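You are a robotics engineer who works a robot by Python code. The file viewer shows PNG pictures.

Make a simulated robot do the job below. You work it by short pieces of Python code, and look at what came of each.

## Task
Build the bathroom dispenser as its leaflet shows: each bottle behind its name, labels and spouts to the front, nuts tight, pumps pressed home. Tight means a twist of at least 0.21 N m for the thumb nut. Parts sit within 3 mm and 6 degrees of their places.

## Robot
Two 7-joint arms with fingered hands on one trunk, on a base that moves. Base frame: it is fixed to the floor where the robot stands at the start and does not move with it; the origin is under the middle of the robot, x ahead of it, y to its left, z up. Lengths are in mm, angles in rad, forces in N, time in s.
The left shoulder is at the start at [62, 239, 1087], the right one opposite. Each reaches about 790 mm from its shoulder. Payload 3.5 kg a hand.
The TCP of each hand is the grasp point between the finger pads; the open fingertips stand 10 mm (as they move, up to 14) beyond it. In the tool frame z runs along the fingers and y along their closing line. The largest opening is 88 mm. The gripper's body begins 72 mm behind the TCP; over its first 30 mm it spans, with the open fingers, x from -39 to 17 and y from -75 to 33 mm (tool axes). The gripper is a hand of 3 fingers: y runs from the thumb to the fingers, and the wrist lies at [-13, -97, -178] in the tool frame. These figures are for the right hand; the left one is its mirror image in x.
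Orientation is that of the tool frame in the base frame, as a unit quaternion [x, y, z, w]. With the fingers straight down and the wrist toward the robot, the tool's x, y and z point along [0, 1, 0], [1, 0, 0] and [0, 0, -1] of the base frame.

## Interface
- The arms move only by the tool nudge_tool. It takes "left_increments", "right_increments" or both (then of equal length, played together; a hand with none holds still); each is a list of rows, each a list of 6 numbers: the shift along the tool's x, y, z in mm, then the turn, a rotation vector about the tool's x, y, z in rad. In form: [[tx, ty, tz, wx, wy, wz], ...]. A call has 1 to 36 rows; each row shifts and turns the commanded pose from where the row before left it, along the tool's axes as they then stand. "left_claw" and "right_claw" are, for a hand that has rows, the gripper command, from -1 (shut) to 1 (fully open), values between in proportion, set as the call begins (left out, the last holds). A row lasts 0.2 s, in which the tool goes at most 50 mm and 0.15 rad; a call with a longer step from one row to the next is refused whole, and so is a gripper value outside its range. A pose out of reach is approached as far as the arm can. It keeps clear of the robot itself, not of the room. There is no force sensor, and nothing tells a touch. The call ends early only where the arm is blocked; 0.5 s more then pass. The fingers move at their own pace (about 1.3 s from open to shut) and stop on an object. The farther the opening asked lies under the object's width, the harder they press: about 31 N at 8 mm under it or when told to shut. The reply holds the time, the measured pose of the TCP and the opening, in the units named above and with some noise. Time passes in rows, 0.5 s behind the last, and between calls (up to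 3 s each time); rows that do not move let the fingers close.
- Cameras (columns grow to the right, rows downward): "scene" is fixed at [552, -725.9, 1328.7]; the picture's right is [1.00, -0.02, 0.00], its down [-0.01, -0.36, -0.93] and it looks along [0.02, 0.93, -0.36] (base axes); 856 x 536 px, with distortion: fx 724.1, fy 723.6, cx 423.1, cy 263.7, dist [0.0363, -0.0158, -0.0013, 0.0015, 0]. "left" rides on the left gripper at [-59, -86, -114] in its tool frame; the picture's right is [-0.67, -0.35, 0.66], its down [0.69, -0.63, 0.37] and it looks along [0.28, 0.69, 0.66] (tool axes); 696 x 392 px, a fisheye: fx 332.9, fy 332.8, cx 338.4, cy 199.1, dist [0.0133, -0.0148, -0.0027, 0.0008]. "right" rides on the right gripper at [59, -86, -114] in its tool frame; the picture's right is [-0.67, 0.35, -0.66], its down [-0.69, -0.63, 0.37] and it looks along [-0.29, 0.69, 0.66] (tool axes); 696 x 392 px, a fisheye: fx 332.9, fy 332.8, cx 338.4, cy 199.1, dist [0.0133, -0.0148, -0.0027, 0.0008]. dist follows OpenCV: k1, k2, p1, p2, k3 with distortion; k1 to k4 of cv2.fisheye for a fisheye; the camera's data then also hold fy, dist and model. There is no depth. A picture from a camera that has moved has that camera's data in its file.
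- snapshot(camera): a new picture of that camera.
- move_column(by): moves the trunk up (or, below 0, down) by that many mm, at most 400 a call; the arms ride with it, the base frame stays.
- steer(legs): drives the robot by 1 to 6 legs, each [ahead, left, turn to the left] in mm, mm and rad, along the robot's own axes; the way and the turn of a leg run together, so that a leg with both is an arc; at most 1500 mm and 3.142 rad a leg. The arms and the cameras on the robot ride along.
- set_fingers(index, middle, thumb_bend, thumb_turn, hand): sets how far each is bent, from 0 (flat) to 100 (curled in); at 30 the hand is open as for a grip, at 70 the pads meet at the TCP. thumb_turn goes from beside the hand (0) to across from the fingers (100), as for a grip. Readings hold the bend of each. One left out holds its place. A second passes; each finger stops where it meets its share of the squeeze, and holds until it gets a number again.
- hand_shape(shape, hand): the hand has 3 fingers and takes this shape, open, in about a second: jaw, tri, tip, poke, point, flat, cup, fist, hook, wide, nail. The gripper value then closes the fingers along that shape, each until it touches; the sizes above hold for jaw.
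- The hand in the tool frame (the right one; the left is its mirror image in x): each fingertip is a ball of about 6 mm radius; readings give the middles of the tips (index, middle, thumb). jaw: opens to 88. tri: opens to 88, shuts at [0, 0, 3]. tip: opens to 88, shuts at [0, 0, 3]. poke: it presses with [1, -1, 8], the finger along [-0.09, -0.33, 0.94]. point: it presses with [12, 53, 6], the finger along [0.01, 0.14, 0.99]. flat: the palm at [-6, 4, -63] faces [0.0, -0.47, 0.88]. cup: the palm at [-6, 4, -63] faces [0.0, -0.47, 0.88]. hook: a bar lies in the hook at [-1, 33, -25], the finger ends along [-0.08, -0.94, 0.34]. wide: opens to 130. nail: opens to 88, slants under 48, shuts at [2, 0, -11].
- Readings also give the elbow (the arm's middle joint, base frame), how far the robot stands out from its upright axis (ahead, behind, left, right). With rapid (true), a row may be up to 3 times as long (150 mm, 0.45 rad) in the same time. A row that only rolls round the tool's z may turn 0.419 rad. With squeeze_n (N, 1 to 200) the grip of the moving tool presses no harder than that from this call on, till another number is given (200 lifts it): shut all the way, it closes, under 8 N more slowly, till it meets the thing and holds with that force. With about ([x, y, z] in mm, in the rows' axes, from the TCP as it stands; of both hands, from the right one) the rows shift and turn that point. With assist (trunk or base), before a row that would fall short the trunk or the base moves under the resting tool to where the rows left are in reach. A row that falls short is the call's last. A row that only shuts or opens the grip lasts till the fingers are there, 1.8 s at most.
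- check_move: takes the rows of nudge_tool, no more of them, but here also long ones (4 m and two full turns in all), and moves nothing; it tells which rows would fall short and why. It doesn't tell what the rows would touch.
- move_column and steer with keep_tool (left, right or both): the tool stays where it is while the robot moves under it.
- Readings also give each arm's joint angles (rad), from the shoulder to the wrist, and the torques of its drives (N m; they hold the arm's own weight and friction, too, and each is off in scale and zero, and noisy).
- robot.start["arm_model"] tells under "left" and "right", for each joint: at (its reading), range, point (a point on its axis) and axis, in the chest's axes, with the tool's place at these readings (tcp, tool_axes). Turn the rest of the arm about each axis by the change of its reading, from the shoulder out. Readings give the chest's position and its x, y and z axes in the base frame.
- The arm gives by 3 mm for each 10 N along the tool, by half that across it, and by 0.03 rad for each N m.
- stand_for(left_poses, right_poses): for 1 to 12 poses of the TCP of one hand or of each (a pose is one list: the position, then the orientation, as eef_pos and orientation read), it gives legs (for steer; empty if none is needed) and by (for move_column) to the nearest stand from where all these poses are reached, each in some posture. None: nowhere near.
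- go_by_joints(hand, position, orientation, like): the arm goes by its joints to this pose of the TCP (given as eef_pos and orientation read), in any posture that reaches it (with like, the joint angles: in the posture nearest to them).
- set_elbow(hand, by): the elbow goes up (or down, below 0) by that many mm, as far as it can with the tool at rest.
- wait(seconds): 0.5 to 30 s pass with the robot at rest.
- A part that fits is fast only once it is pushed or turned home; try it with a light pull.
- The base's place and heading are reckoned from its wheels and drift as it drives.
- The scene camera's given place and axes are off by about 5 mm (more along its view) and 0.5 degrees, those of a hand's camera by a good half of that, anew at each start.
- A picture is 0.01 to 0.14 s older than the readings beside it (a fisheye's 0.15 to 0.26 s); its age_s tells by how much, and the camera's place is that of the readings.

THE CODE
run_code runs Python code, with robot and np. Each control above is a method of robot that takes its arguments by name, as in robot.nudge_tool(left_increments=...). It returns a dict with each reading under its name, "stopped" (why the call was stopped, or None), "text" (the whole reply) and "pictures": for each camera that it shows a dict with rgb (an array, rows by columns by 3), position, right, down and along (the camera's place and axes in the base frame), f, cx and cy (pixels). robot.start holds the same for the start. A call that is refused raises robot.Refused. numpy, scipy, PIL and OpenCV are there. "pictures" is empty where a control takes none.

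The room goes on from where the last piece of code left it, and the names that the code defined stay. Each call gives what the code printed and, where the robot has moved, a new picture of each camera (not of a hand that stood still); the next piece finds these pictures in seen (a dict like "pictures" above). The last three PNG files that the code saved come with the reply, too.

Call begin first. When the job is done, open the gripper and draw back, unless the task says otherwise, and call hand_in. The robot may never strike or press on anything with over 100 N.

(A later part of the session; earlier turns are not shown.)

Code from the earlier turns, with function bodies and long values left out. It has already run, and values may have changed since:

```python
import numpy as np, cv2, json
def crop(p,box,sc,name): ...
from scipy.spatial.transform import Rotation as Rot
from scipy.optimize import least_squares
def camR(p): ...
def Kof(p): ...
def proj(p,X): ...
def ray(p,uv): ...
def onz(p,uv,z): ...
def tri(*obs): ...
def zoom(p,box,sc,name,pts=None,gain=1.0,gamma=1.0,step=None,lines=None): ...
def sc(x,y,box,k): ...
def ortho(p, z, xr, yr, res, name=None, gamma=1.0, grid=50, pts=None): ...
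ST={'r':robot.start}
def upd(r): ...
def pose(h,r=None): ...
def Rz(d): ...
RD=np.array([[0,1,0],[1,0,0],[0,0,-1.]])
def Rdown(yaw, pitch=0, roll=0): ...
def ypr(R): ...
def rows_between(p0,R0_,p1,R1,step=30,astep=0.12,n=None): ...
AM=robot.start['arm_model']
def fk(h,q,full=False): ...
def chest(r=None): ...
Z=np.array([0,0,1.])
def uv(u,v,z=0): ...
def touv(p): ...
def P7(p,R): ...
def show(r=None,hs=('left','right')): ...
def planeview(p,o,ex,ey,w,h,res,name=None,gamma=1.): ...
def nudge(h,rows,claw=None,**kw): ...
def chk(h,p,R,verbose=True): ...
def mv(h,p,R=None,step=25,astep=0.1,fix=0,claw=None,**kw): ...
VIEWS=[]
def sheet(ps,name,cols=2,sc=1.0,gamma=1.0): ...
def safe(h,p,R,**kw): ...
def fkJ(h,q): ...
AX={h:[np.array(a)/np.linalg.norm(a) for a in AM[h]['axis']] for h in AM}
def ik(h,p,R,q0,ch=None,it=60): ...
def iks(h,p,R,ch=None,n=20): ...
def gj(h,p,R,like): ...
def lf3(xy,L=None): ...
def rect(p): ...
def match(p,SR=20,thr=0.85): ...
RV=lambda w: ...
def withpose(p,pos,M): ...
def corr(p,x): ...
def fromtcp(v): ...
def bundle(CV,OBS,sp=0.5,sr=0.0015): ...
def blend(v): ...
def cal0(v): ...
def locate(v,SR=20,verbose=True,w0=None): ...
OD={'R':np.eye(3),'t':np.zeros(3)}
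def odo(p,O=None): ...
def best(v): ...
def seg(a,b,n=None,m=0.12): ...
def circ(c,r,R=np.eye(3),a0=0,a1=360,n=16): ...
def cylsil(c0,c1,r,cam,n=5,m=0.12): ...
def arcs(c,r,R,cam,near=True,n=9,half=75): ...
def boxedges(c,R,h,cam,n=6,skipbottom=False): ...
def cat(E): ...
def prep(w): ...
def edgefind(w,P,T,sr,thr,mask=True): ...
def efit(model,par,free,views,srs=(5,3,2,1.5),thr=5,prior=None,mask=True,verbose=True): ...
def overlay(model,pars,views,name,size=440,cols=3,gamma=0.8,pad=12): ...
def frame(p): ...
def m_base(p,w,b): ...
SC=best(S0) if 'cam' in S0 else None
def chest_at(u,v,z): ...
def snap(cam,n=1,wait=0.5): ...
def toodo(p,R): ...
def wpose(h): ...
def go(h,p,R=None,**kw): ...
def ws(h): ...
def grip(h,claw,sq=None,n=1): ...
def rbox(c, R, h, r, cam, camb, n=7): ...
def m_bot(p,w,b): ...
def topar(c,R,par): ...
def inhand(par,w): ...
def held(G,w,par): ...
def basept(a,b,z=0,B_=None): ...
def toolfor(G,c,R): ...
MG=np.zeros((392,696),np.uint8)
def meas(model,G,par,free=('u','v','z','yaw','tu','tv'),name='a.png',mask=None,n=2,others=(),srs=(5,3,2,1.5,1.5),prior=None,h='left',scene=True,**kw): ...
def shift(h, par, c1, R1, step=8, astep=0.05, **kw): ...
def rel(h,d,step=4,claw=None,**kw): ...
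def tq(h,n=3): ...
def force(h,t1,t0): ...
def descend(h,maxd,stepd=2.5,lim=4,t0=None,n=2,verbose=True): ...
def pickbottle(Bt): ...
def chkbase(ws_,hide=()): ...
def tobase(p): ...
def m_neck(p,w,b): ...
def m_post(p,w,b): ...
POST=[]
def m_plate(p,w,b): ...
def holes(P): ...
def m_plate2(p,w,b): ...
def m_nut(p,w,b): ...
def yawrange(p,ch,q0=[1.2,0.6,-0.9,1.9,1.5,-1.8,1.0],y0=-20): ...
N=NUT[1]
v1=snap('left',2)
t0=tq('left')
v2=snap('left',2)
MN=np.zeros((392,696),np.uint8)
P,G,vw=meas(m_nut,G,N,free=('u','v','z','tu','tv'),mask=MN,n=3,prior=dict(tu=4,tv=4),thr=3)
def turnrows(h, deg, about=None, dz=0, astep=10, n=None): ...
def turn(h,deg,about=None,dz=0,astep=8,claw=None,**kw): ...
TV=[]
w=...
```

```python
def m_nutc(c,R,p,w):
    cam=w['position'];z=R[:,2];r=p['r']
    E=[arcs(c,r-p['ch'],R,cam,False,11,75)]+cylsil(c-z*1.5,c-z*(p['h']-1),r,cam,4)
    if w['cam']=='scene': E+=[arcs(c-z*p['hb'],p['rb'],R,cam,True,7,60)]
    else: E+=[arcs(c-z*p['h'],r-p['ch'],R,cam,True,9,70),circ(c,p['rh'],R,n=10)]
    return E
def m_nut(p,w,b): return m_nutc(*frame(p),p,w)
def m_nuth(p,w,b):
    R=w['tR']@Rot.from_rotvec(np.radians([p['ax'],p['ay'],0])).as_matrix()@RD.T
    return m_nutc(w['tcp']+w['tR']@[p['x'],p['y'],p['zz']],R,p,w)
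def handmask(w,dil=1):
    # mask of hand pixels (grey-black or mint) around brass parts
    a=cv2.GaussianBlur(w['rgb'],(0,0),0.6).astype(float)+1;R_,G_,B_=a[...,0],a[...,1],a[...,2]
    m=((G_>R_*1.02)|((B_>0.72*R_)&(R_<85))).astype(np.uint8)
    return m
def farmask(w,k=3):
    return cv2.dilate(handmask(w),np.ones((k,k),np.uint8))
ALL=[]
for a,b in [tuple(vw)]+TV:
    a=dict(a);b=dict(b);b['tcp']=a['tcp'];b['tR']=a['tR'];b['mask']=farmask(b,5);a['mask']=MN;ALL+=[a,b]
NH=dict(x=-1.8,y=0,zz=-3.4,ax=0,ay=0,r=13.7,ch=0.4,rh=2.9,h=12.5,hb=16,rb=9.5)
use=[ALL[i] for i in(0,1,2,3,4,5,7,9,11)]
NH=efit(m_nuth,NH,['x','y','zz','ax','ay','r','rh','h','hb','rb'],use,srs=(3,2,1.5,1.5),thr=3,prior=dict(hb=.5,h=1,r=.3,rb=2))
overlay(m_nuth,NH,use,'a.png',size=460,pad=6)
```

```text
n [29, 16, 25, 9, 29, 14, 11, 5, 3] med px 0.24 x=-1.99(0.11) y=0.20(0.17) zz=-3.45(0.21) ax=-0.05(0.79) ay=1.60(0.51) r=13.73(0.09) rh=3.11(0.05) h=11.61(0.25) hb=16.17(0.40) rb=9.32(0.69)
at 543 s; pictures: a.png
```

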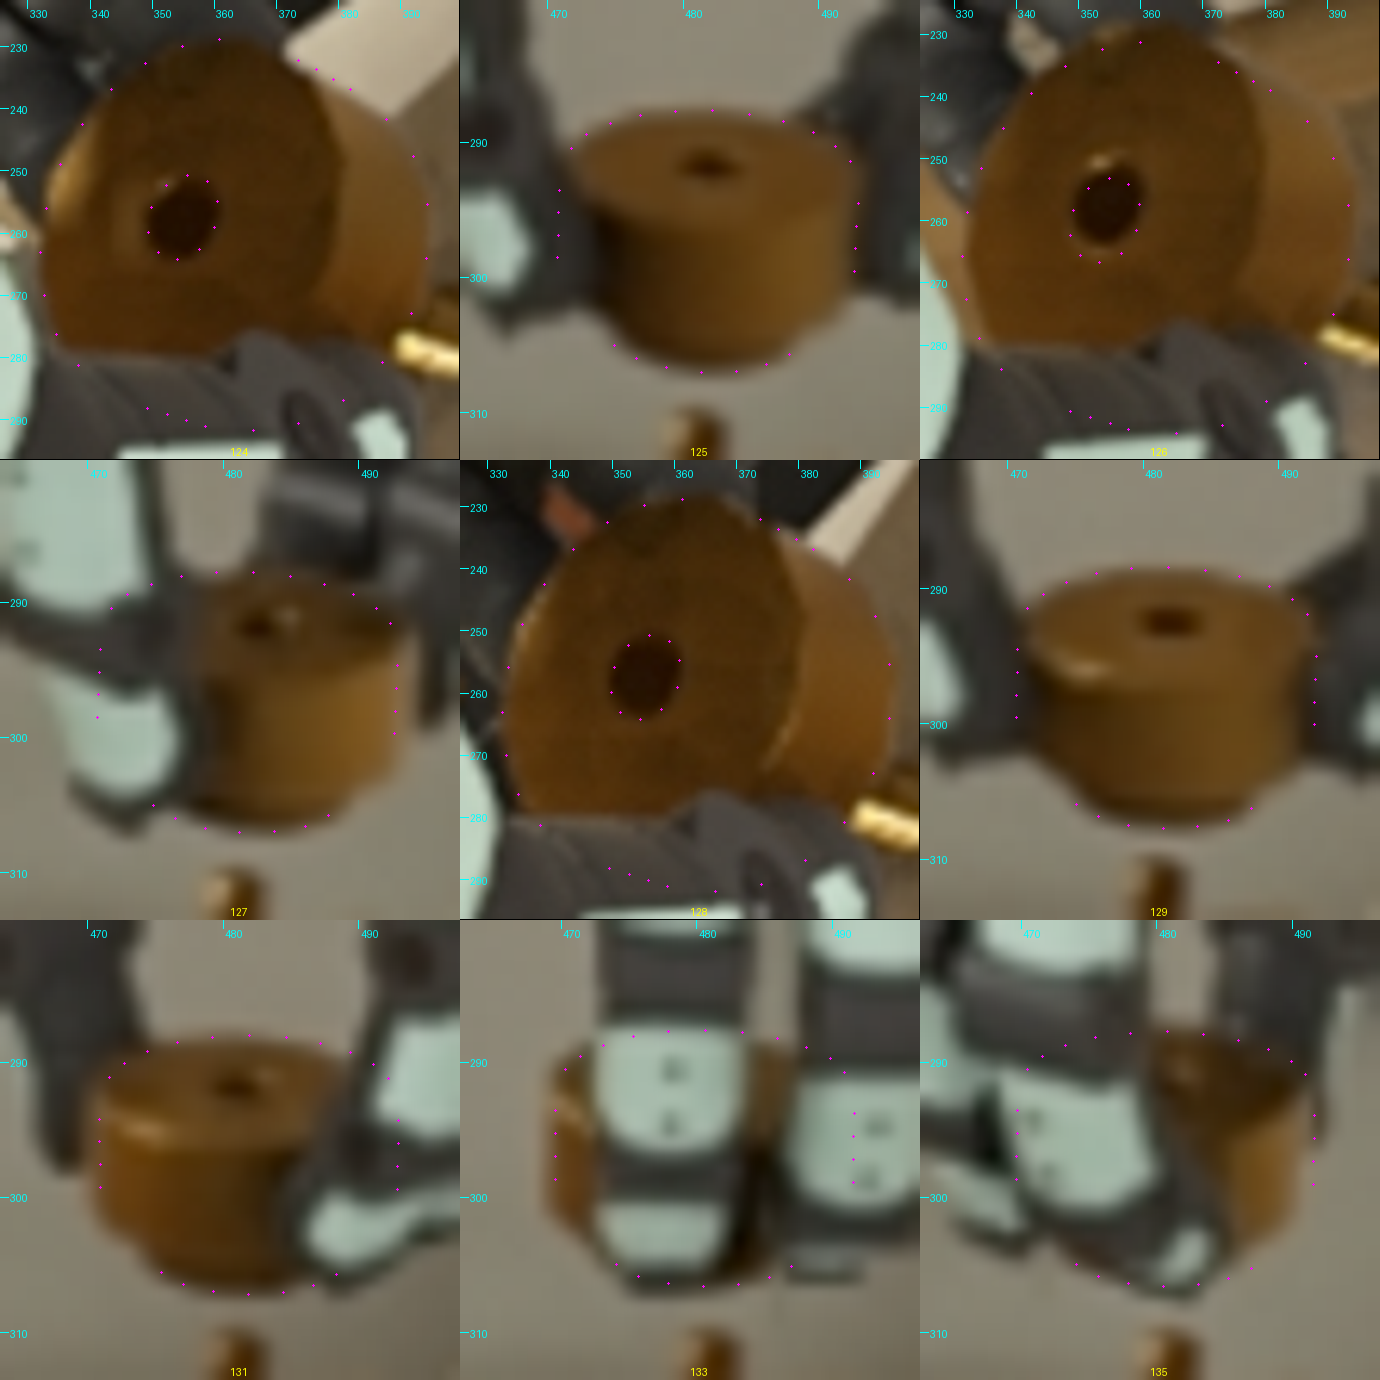

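```python
OD['t']=uv(0.2,-1.2,0.4)
N.update({k:NH[k] for k in['r','ch','rh','h','hb','rb']})
turn('left',20-ypr(wpose('left')[1])[0]);turn('left',22)
def nutmeas(NH,name='a.png',free=('x','y','zz'),n=2):
    v=snap('left',n);a=dict(best(v));b=dict(best(snap('scene',n)));a['mask']=MN;b['tcp']=a['tcp'];b['tR']=a['tR'];b['mask']=farmask(b,5)
    Q=efit(m_nuth,NH,list(free),[a,b],srs=(3,2,1.5),thr=3,prior=dict(x=1,y=1,zz=.6,ax=2,ay=2))
    R=a['tR']@Rot.from_rotvec(np.radians([Q['ax'],Q['ay'],0])).as_matrix()@RD.T;top=a['tcp']+a['tR']@[Q['x'],Q['y'],Q['zz']];bot=top-R[:,2]*Q['hb']
    print('n',a['n'],'tcp',touv(a['tcp']).round(2),'top',touv(top).round(2),'bottom',touv(bot).round(2),'axis',touv(R[:,2]).round(3))
    if name: overlay(m_nuth,Q,[a,b],name,size=600,cols=2,pad=14)
    return Q,top,bot
ST0=frame(POST[0])[0];ST1=frame(POST[1])[0];print(touv(ST0))
Q,top,bot=nutmeas(NH)
rel('left',ST0+Z*3-bot,step=2);Q,top,bot=nutmeas(NH);ws('left')
```

```text
[ 628.628 -121.226  944.332]
n [27, 10] med px 0.30 x=-1.86(0.17) y=-0.13(0.27) zz=-3.32(0.31)
n 94 tcp [ 627.49 -121.78  967.84] top [ 628.02 -123.54  971.17] bottom [ 628.08 -123.21  955.01] axis [-0.004 -0.02   1.   ]
n [28, 9] med px 0.28 x=-1.43(0.21) y=-1.15(0.33) zz=-2.88(0.38)
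n 90 tcp [ 628.88 -120.22  960.46] top [ 628.31 -121.96  963.35] bottom [ 628.37 -121.62  947.19] axis [-0.004 -0.021  1.   ]
left uvz [ 628.86 -119.77  960.5 ] ypr [41.85  0.69 -0.7 ] gap 19.9 q [ 1.9   0.51 -1.49  1.9   1.87 -2.09  2.88] elbow [ 550.  140. 1200.]
at 553 s; pictures: scene, left, a.png
```

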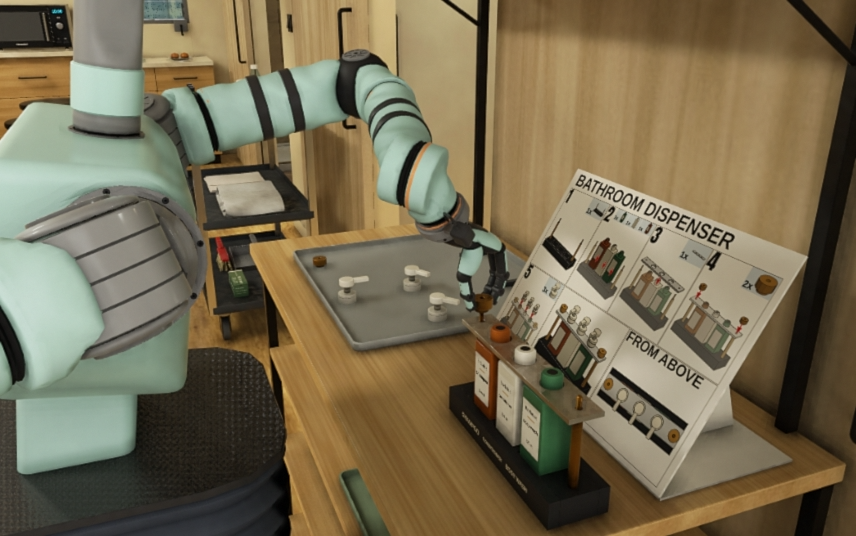

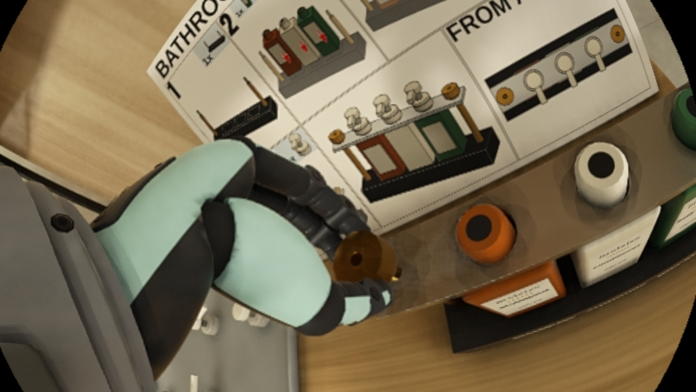

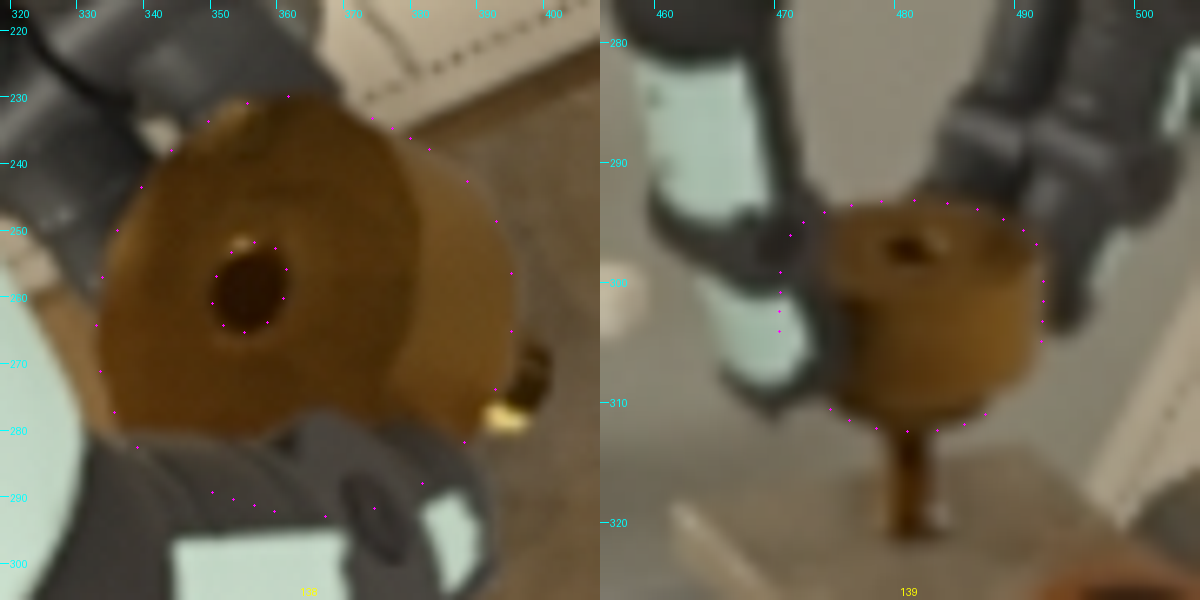

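```python
SIG=np.array([.15,.15,.15,.12,.04,.04,.012])
def wrench(h,t1,t0,point=None):
    p,R,J,_=fkJ(h,ST['r'][h+'_joint angles']);J=J.copy();J[:3]/=1000;W=1/SIG
    A=np.vstack([J.T*W[:,None],np.diag([1/30,1/30,1/30,1/.15,1/.15,1/1.])]);b=np.r_[(np.array(t0)-t1)*W,np.zeros(6)]
    x=np.linalg.lstsq(A,b,rcond=None)[0];Rc=chest()[1];return np.r_[touv(Rc@x[:3]),touv(Rc@x[3:])]
t0=tq('left',4)
rel('left',uv(0.2,0.3,-1.5),step=1)
for i in range(7):
    rel('left',[0,0,-1],step=.5);W=wrench('left',tq('left'),t0);print(touv(wpose('left')[0]).round(2),W.round(2),ST['r']['left_finger_gap'])
    if W[2]>2.5: break
Q,top,bot=nutmeas(NH,free=('x','y','zz','ax','ay'))
```

```text
[ 627.94 -118.79  957.8 ] [ 0.13 -0.06 -0.29  0.01 -0.01 -0.02] 19.3
[ 629.54 -119.37  957.1 ] [ 0.12  0.07 -0.15 -0.    0.01 -0.  ] 19.4
[ 629.48 -120.1   955.5 ] [-0.74  0.33  0.18 -0.01  0.03 -0.03] 19.7
[ 627.55 -119.29  954.9 ] [-0.11  1.28 -0.   -0.01 -0.   -0.01] 19.7
[ 628.58 -120.83  954.4 ] [-0.35  2.6   0.56 -0.09  0.06 -0.07] 19.7
[ 628.33 -119.47  953.6 ] [-0.44  1.79  0.36 -0.02  0.03 -0.02] 19.7
[ 627.82 -119.71  952.2 ] [-0.23  2.41  0.6   0.01  0.01 -0.01] 19.7
n [28, 10] med px 0.14 x=-2.29(0.16) y=-0.25(0.23) zz=-3.33(0.27) ax=-0.52(0.68) ay=1.72(0.74)
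n 86 tcp [ 628.39 -120.01  951.71] top [ 628.96 -122.2   955.06] bottom [ 629.15 -121.81  938.9 ] axis [-0.011 -0.024  1.   ]
at 573 s; pictures: scene, left, a.png
```

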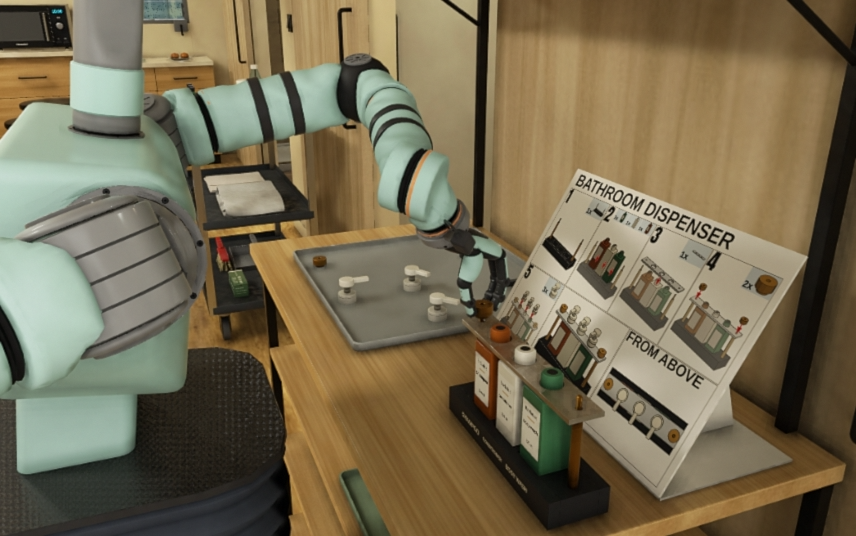

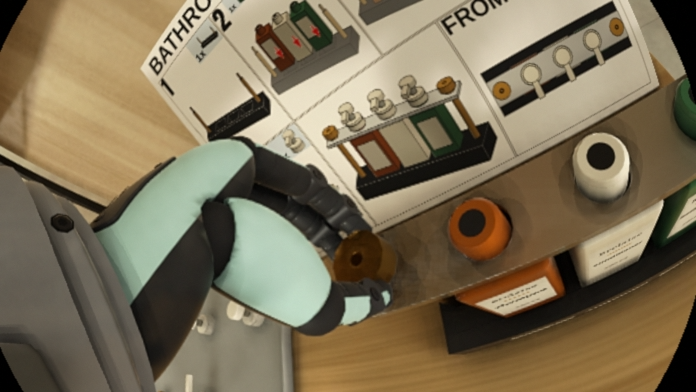

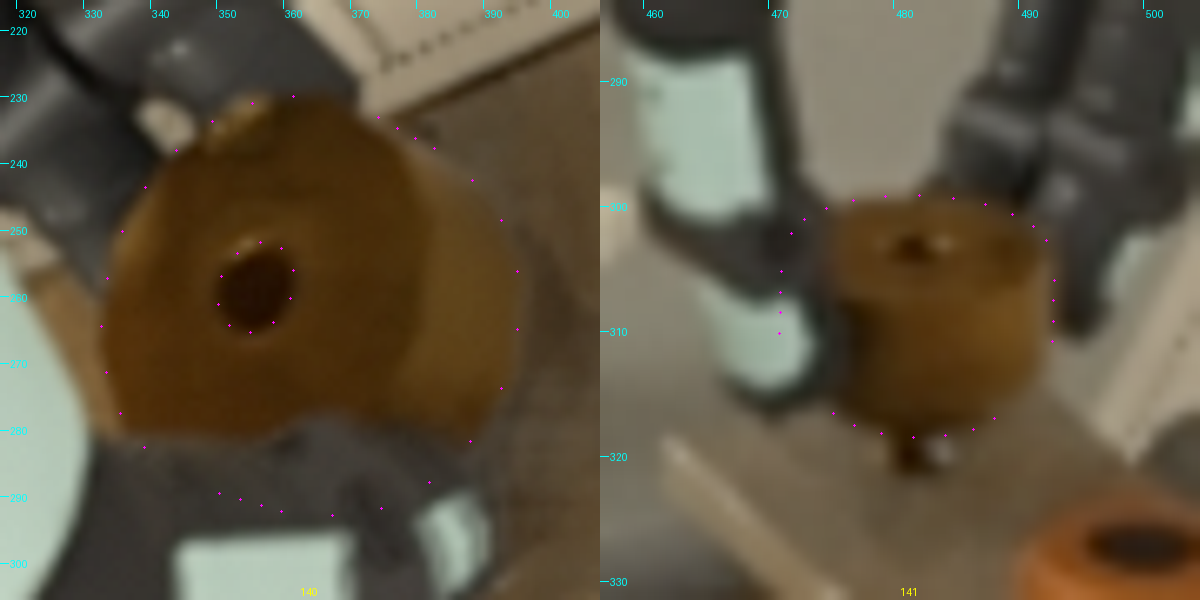

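```python
rel('left',uv(0,0.7,-0.5),step=1)
for i in range(9):
    rel('left',[0,0,-1],step=.5);W=wrench('left',tq('left'),t0);print(touv(wpose('left')[0]).round(2),W.round(2),ST['r']['left_finger_gap'])
    if W[2]>3: break
Q,top,bot=nutmeas(NH,free=('x','y','zz','ax','ay'))
```

```text
[ 628.38 -118.74  950.6 ] [ 0.17  0.16 -0.09 -0.04  0.02 -0.02] 19.3
[ 629.28 -119.49  949.3 ] [-1.84  0.24 -1.64  0.    0.05 -0.  ] 19.3
[ 629.22 -119.36  949.  ] [-1.48 -1.06  0.6   0.05  0.05  0.01] 19.3
[ 629.25 -119.27  948.7 ] [-1.48 -1.02  3.04  0.02  0.03  0.  ] 19.3
n [27, 9] med px 0.19 x=-1.70(0.19) y=-1.35(0.30) zz=-3.21(0.36) ax=-0.73(0.86) ay=1.44(0.75)
n 83 tcp [ 629.26 -119.38  948.82] top [ 628.6  -121.43  952.04] bottom [ 628.87 -121.1   935.88] axis [-0.017 -0.021  1.   ]
at 584 s; pictures: scene, left, a.png
```

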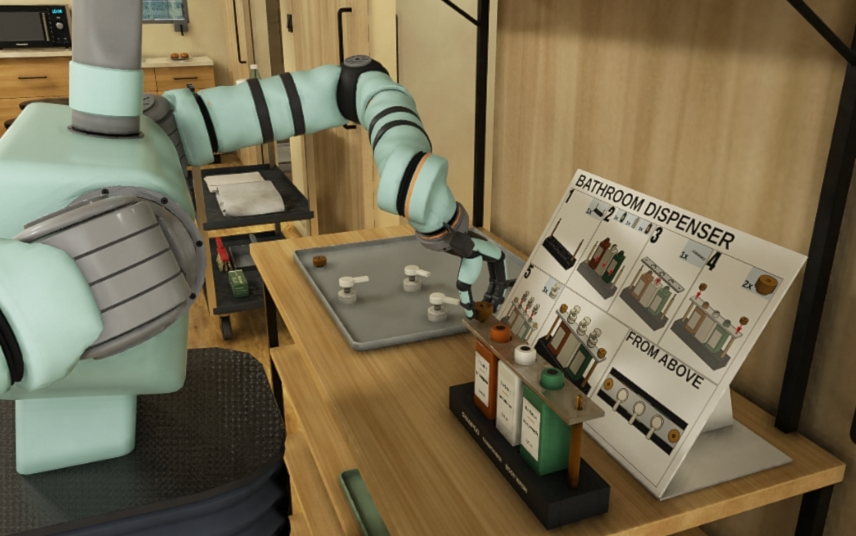

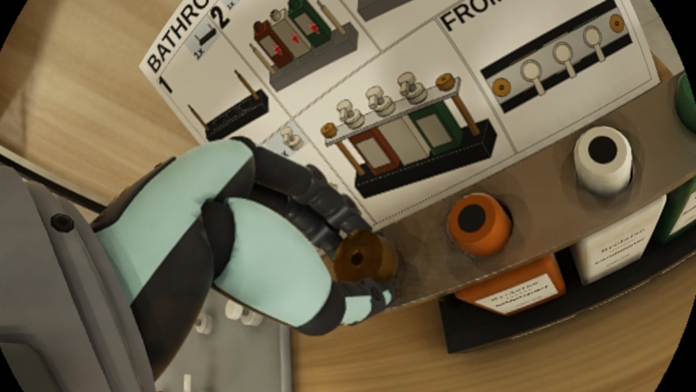

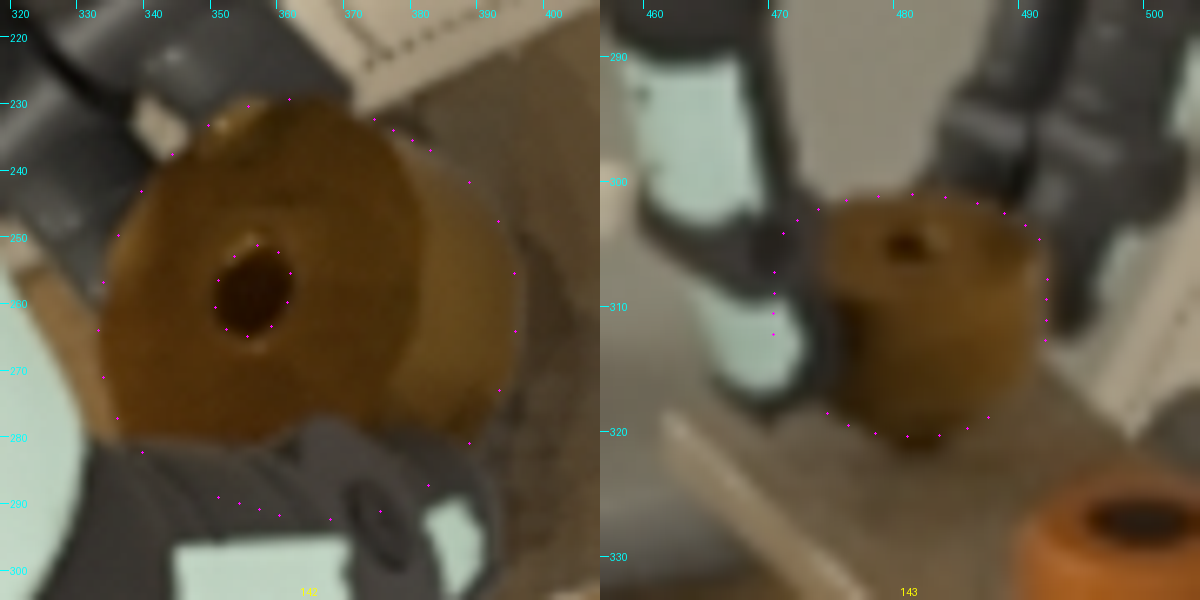

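```python
def gfeat(h,q,Rc):
    m=AM[h];R=np.eye(3);Rs=[];A=[];g=Rc.T@[0,0,1.]
    for i in range(7):
        A.append(R@AX[h][i]);R=R@RV(AX[h][i]*(q[i]-m['at'][i]));Rs.append(R)
    F=np.zeros((7,21))
    for i in range(7):
        for j in range(i,7): F[i,3*j:3*j+3]=np.cross(Rs[j].T,g)@A[i]
    return F
D=[v['read'] for v in VIEWS if v['id']<140 and (v['read']['left_finger_gap']>60 or (v['id']>118))]
FF=np.array([gfeat('left',r['left_joint angles'],np.array(r['chest axes']).T) for r in D]);TT=np.array([r['left_joint torques'] for r in D])
def gres(x): return np.r_[(((FF@x[:21])*x[21:28]+x[28:]-TT)/SIG).ravel(),(x[21:28]-1)/0.08,x[:21]/20]
rr=least_squares(gres,np.r_[np.zeros(21),np.ones(7),np.zeros(7)],loss='soft_l1');GM=rr.x
E=(FF@GM[:21])*GM[21:28]+GM[28:]-TT;print(len(D),'res',E.std(0),'scale',GM[21:28],'zero',GM[28:],sep='\n')
def grav(r,h='left'): return gfeat(h,r[h+'_joint angles'],np.array(r['chest axes']).T)@GM[:21]*GM[21:28]+GM[28:]
def wr(n=3,h='left'):
    A=[]
    for i in range(n):
        r=upd(robot.wait(seconds=0.5));A.append((r[h+'_joint torques']-grav(r))/GM[21:28])
    ST['dt']=np.mean(A,0);return wrench(h,ST['dt'],np.zeros(7))
print(wr().round(2),ST['dt'])
print(E[-14:])
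```

```text
86
res
[0.112 0.119 0.092 0.06  0.021 0.019 0.01 ]
scale
[0.948 0.971 0.994 0.987 1.072 1.041 0.993]
zero
[ 0.06  -0.169 -0.522  0.274  0.059  0.005 -0.014]
[-1.66 -1.02  2.95  0.04  0.02  0.01] [-1.052  0.416 -1.122 -0.347 -0.004 -0.058  0.007]
[[-0.044  0.166 -0.053  0.032  0.059  0.042  0.023]
 [-0.113 -0.054 -0.143 -0.017  0.029  0.022 -0.007]
 [-0.119 -0.029 -0.096  0.083  0.015  0.021 -0.007]
 [-0.329  0.011 -0.116 -0.087  0.025 -0.019  0.003]
 [-0.048 -0.008 -0.23  -0.124  0.014 -0.033 -0.007]
 [-0.168  0.022  0.03  -0.034  0.004 -0.053  0.003]
 [-0.146 -0.062 -0.225 -0.008 -0.035 -0.037 -0.007]
 [-0.236  0.058 -0.165  0.032 -0.025 -0.037  0.003]
 [-0.157 -0.067 -0.138 -0.068 -0.036 -0.034  0.003]
 [-0.167 -0.047 -0.098 -0.008 -0.036 -0.024  0.013]
 [-0.114 -0.136 -0.128  0.061  0.022  0.024  0.003]
 [-0.224 -0.166 -0.158  0.011  0.022  0.024 -0.007]
 [-0.188 -0.021 -0.083 -0.007  0.053  0.014 -0.007]
 [-0.097 -0.094 -0.205 -0.045  0.053  0.024  0.003]]
at 585 s; pictures: scene
```

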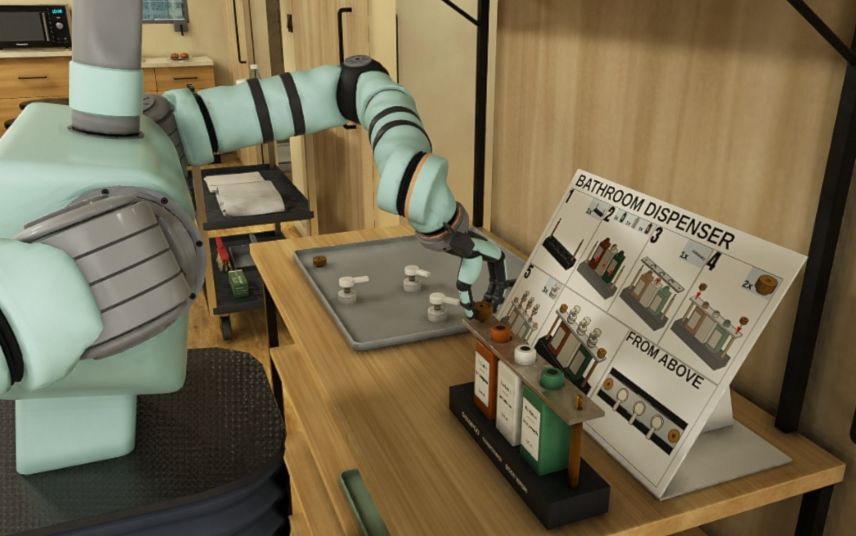

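```python
AB=np.array([-1.7,-0.7,3])
def yawnow(): return ypr(wpose('left')[1])[0]
def twist(deg,W=None,fz=2.0,pitch=1.0,astep=8,k=0.2):
    # one turn about the nut's axis, easing side loads by the last wrench
    rows=turnrows('left',deg,AB,dz=-deg/360*pitch,astep=astep)
    if W is not None:
        d=uv(np.clip(k*W[0],-1,1),np.clip(k*W[1],-1,1),np.clip(0.3*(W[2]-fz),-1,1));rows[0][:3]=list(np.array(rows[0][:3])+wpose('left')[1].T@d)
    t=robot.check_move(left_increments=[list(map(float,r)) for r in rows])['text']
    if not t.startswith('every'): print('turn refused',t.split('\n')[0]);return None
    return nudge('left',rows)
def pr(W): print('yaw %.1f'%yawnow(),touv(wpose('left')[0]).round(1),'F',W[:3].round(1),'M',W[3:].round(3),'gap',ST['r']['left_finger_gap'])
W=wr();IM=[]
for i in range(4):
    if twist(-40,W) is None: break
    W=wr();pr(W);IM+=[zoom(snap('left',1),(300,200,440,340),2.5,None,gamma=.7),zoom(snap('scene',1),(450,275,520,345),5,None,gamma=.7)]
    if abs(W[5])>0.15 or np.abs(W[:3]).max()>10: break
sheet(IM[0::2]+IM[1::2],'a.png',cols=len(IM)//2)
```

```text
yaw 2.3 [ 629.8 -118.   948.4] F [1.3 1.4 3.5] M [0.034 0.032 0.047] gap 19.3
yaw -37.9 [ 631.  -120.1  947. ] F [2.4 0.6 1.1] M [ 0.019 -0.059  0.052] gap 18.3
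yaw -77.8 [ 631.2 -121.   948.1] F [3.8 1.1 1.9] M [ 0.025  0.035 -0.015] gap 18.5
yaw -118.0 [ 630.8 -123.5  947.5] F [ 1.4 -2.2  1.2] M [ 0.017  0.023 -0.013] gap 19.4
at 602 s; pictures: scene, left, a.png
```

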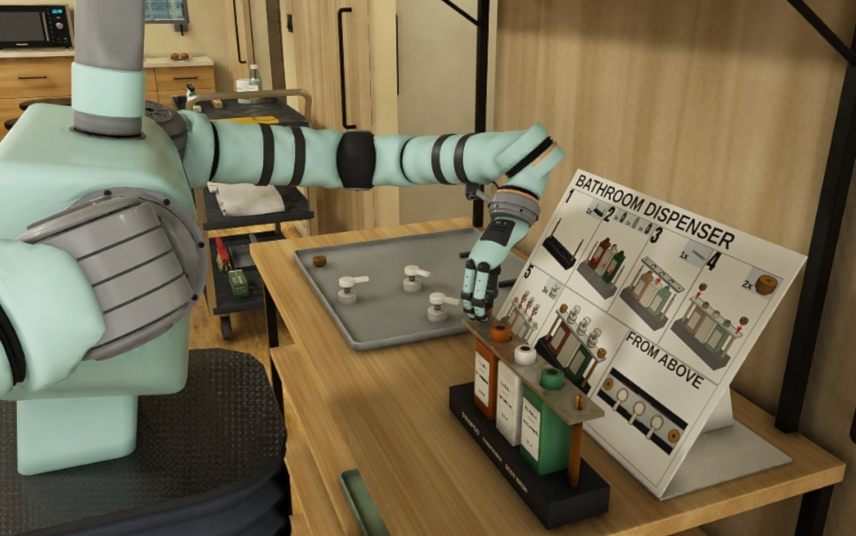

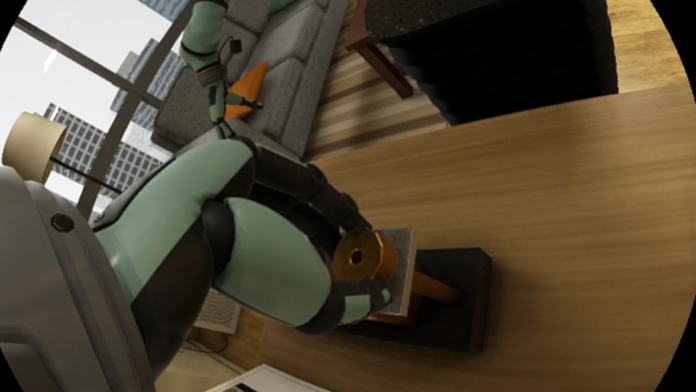

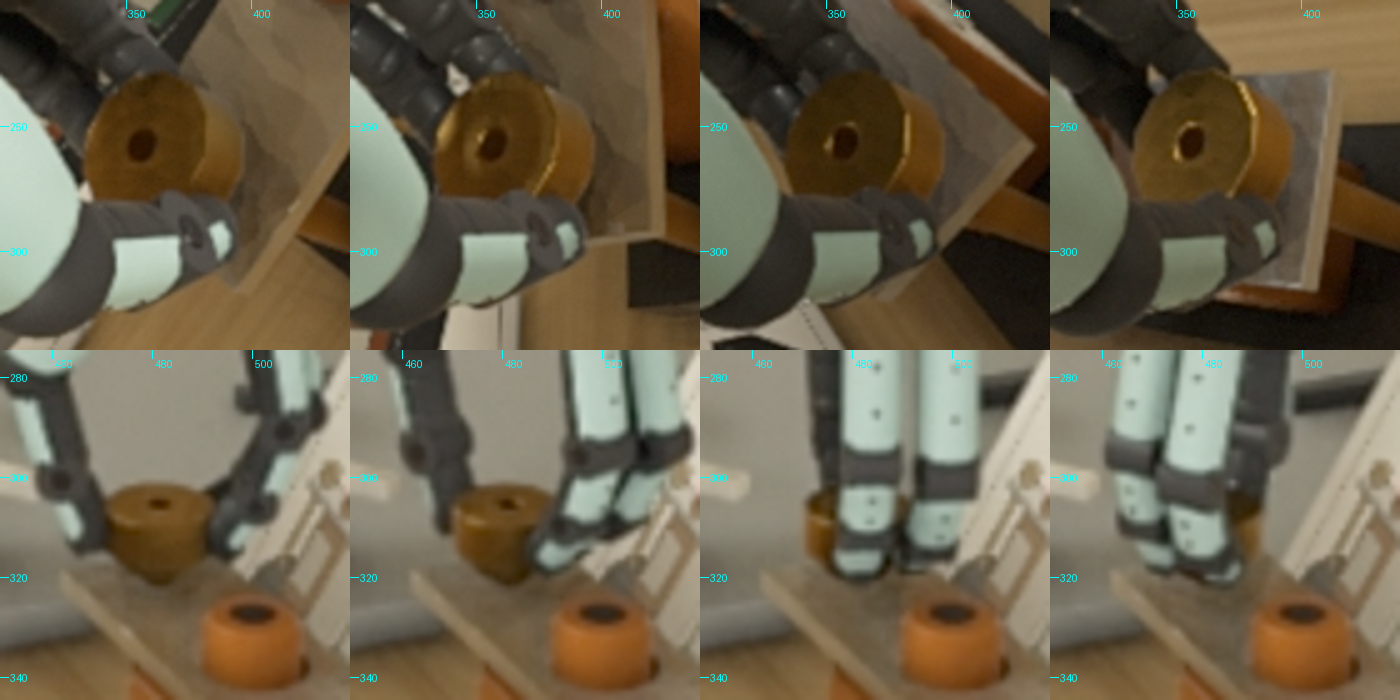

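```python
rel('left',[0,0,1.5],step=.5);pr(wr())
rel('left',[0,0,-1],step=.5);pr(wr())
grip('left',-0.12,n=3);pr(wr())
def back(yaw,stud,z,astep=8):
    # with open fingers: turn back to yaw and centre on the stud
    p,R=wpose('left');R1=Rdown(yaw);p1=np.array([stud[0],stud[1],z])-R1@[AB[0],AB[1],0]
    d=yaw-yawnow();rows=turnrows('left',d,AB,astep=astep);t=robot.check_move(left_increments=[list(map(float,r)) for r in rows])['text']
    if not t.startswith('every'): print('back refused',t.split('\n')[0]);return False
    nudge('left',rows);upd(robot.wait(seconds=.5));return go('left',p1,R1,step=3,astep=.05)
back(40,ST0,948);ws('left');pr(wr())
def freenut(stud,z,name='a.png',n=2):
    a=dict(best(snap('left',n)));b=dict(best(snap('scene',n)));a['mask']=farmask(a,3)|MNO;b['mask']=farmask(b,5);t=touv(stud)
    P=efit(m_nut,dict(N,u=t[0],v=t[1],z=z,tu=0,tv=0),['u','v','z'],[a,b],srs=(3,2,1.5),thr=3,prior=dict(u=.5,v=.5,z=2))
    if name: overlay(m_nut,P,[a,b],name,size=600,cols=2,pad=20)
    print('n',a['n'],'in tool',inhand(P,a)[0].round(2));return P,a
MNO=np.zeros((392,696),np.uint8);cv2.fillPoly(MNO,[np.array([(0,160),(240,130),(325,165),(325,240),(330,290),(405,293),(410,330),(330,350),(160,392),(0,392)])],1)
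P,a=freenut(ST0,951.5)
```

```text
yaw -118.0 [ 630.6 -123.4  947.7] F [ 1.4 -2.4 -0.2] M [-0.053  0.009  0.045] gap 19.1
yaw -118.0 [ 630.6 -123.4  947.7] F [ 1.4 -2.8 -0.5] M [-0.017  0.022  0.011] gap 19.1
gap 37.6 bend [52.0, 52.0, 53.0, 100.0] tips [[-7.3, 25.0, 2.7], [8.2, 25.9, 3.6], [0.0, -25.5, 2.6]]
yaw -118.0 [ 629.7 -121.7  946.8] F [-0.1  0.1  0.1] M [-0.031 -0.012  0.012] gap 37.6
left uvz [ 627.45 -120.42  947.2 ] ypr [39.95 -0.05  0.1 ] gap 37.7 q [ 1.87  0.5  -1.49  1.89  1.83 -2.07  2.83] elbow [ 554.  141. 1190.]
yaw 39.8 [ 627.4 -120.2  947.3] F [ 0.2 -0.1  0.2] M [0.012 0.032 0.008] gap 37.7
n [34, 14] med px 0.38 u=628.33(0.17) v=-121.73(0.23) z=952.06(0.27)
n 83 in tool [-1.48 -0.15 -4.18]
at 619 s; pictures: scene, left, a.png
```

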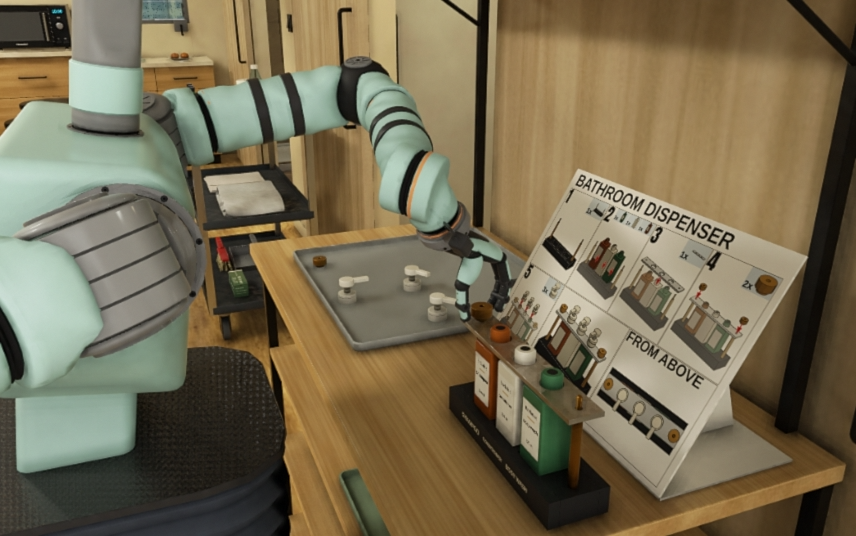

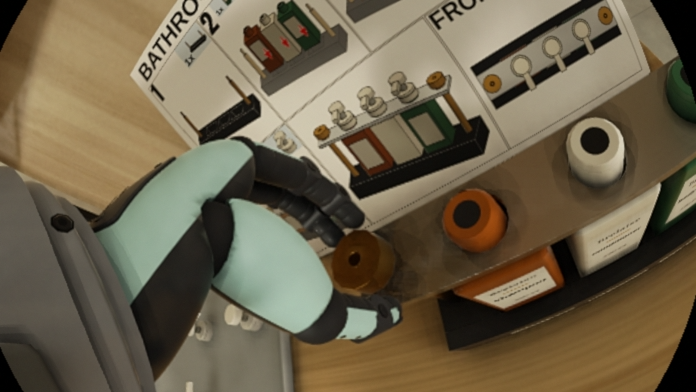

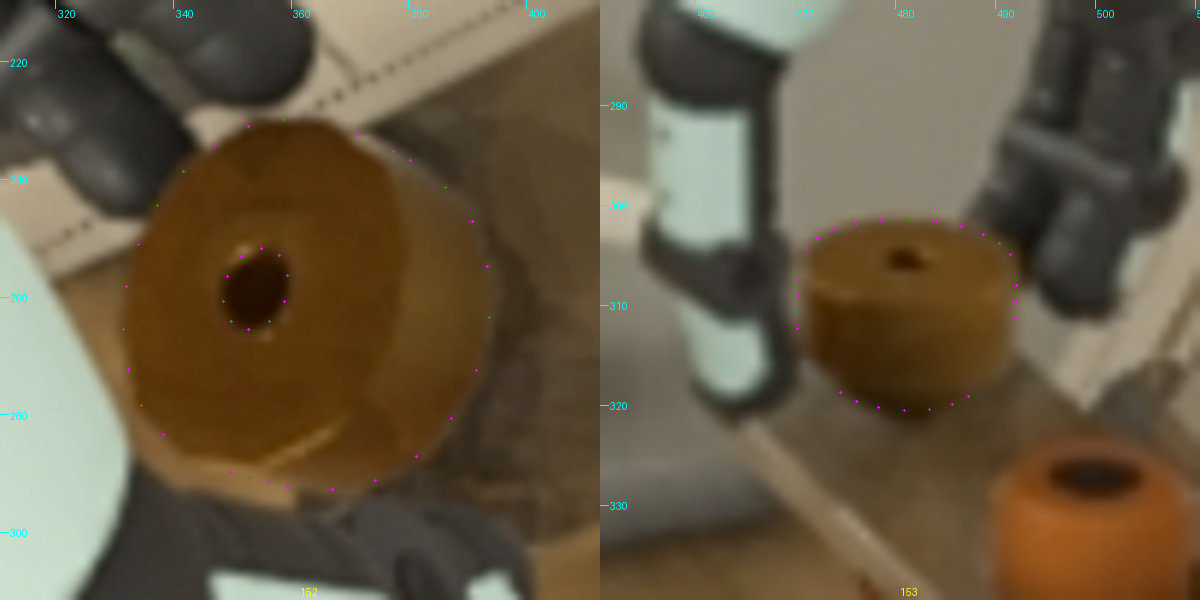

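```python
def holepx(b,guess):
    g=b['rgb'].astype(float)[...,:2].sum(2);x,y=np.round(guess).astype(int);a=g[y-2:y+3,x-3:x+4];wt=np.clip(np.percentile(a,60)-a,0,None)**1.5
    yy,xx=np.mgrid[y-2:y+3,x-3:x+4];return np.array([(wt*xx).sum(),(wt*yy).sum()])/wt.sum()
def stroke(total=-160,parts=3,sq=15,lim=0.12,fz=2.5,pitch=1.0):
    grip('left',-1,sq);W=wr(2);rel('left',uv(0.2*W[0],0.2*W[1],np.clip(0.35*(W[2]-fz),-1.2,1)),step=.6);W=wr(2);pr(W)
    for i in range(parts):
        if twist(total/parts,W,fz=fz,pitch=pitch) is None: return W,'refused'
        W=wr(2);pr(W)
        if W[5]>lim or np.abs(W[:3]).max()>12: return W,'stiff'
    return W,'ok'
zt=952.0
for k in range(3):
    W,res=stroke()
    if res!='ok': print(res);break
    grip('left',-0.12,n=3);back(40,ST0,zt-4);P,a=freenut(ST0,zt);zt=P['z'];print('hole px',holepx(VIEWS[-1],proj(SC,frame(P)[0])[0]))
```

```text
gap 22.0 bend [60.0, 61.0, 60.0, 100.0] tips [[-7.0, 17.0, 3.0], [7.0, 15.8, 2.6], [0.1, -17.3, 1.9]]
yaw 39.8 [ 627.2 -120.3  946.7] F [-1.2 -1.2  0.4] M [ 0.054 -0.004  0.03 ] gap 20.8
yaw -13.2 [ 628.5 -119.9  947.1] F [-0.6  2.1  1.3] M [-0.065  0.005 -0.017] gap 21.4
yaw -66.6 [ 629.3 -120.8  945.5] F [2.2 1.9 4. ] M [-0.037  0.035 -0.017] gap 20.7
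yaw -120.0 [ 629.  -121.   945.5] F [2.5 3.9 2. ] M [ 0.091  0.092 -0.066] gap 19.2
gap 38.0 bend [53.0, 53.0, 55.0, 100.0] tips [[-7.5, 25.3, 3.2], [7.0, 25.8, 2.9], [-0.9, -26.5, 1.1]]
n [31, 15] med px 0.20 u=628.41(0.15) v=-121.66(0.21) z=951.59(0.26)
n 82 in tool [-1.48 -0.81 -3.59]
hole px [481.041 305.924]
gap 21.0 bend [61.0, 63.0, 59.0, 100.0] tips [[-7.1, 15.5, 3.0], [8.2, 13.7, 2.7], [1.0, -18.0, 0.8]]
yaw 40.2 [ 628.1 -120.   947.6] F [-0.7  1.8  1.1] M [-0.028  0.003 -0.011] gap 19.7
yaw -12.9 [ 628.7 -120.   946.4] F [2.5 0.7 2.1] M [-0.006  0.005  0.021] gap 19.5
yaw -66.3 [ 630.8 -121.   946.8] F [-0.5 -0.8  1.6] M [ 0.041 -0.067  0.093] gap 19.6
yaw -120.0 [ 630.1 -123.8  946.2] F [ 3.  -2.   2.1] M [ 0.04   0.032 -0.014] gap 19.2
gap 38.8 bend [53.0, 52.0, 54.0, 100.0] tips [[-6.9, 25.3, 3.3], [8.3, 25.5, 2.5], [0.6, -26.0, 2.1]]
n [31, 14] med px 0.22 u=628.46(0.17) v=-121.57(0.22) z=950.91(0.27)
n 84 in tool [-1.43 -2.37 -3.86]
hole px [480.962 306.307]
gap 24.0 bend [60.0, 61.0, 57.0, 100.0] tips [[-8.1, 16.0, 3.0], [6.7, 15.5, 3.7], [-0.3, -20.2, 2.8]]
yaw 40.2 [ 629.1 -119.7  946.8] F [-0.5 -2.3  0.9] M [ 0.062 -0.053  0.02 ] gap 19.5
yaw -13.2 [ 628.8 -122.3  946.5] F [-2.1 -4.3  1.4] M [ 0.138 -0.039  0.123] gap 19.9
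stiff
at 668 s; pictures: scene, left, a.png
```

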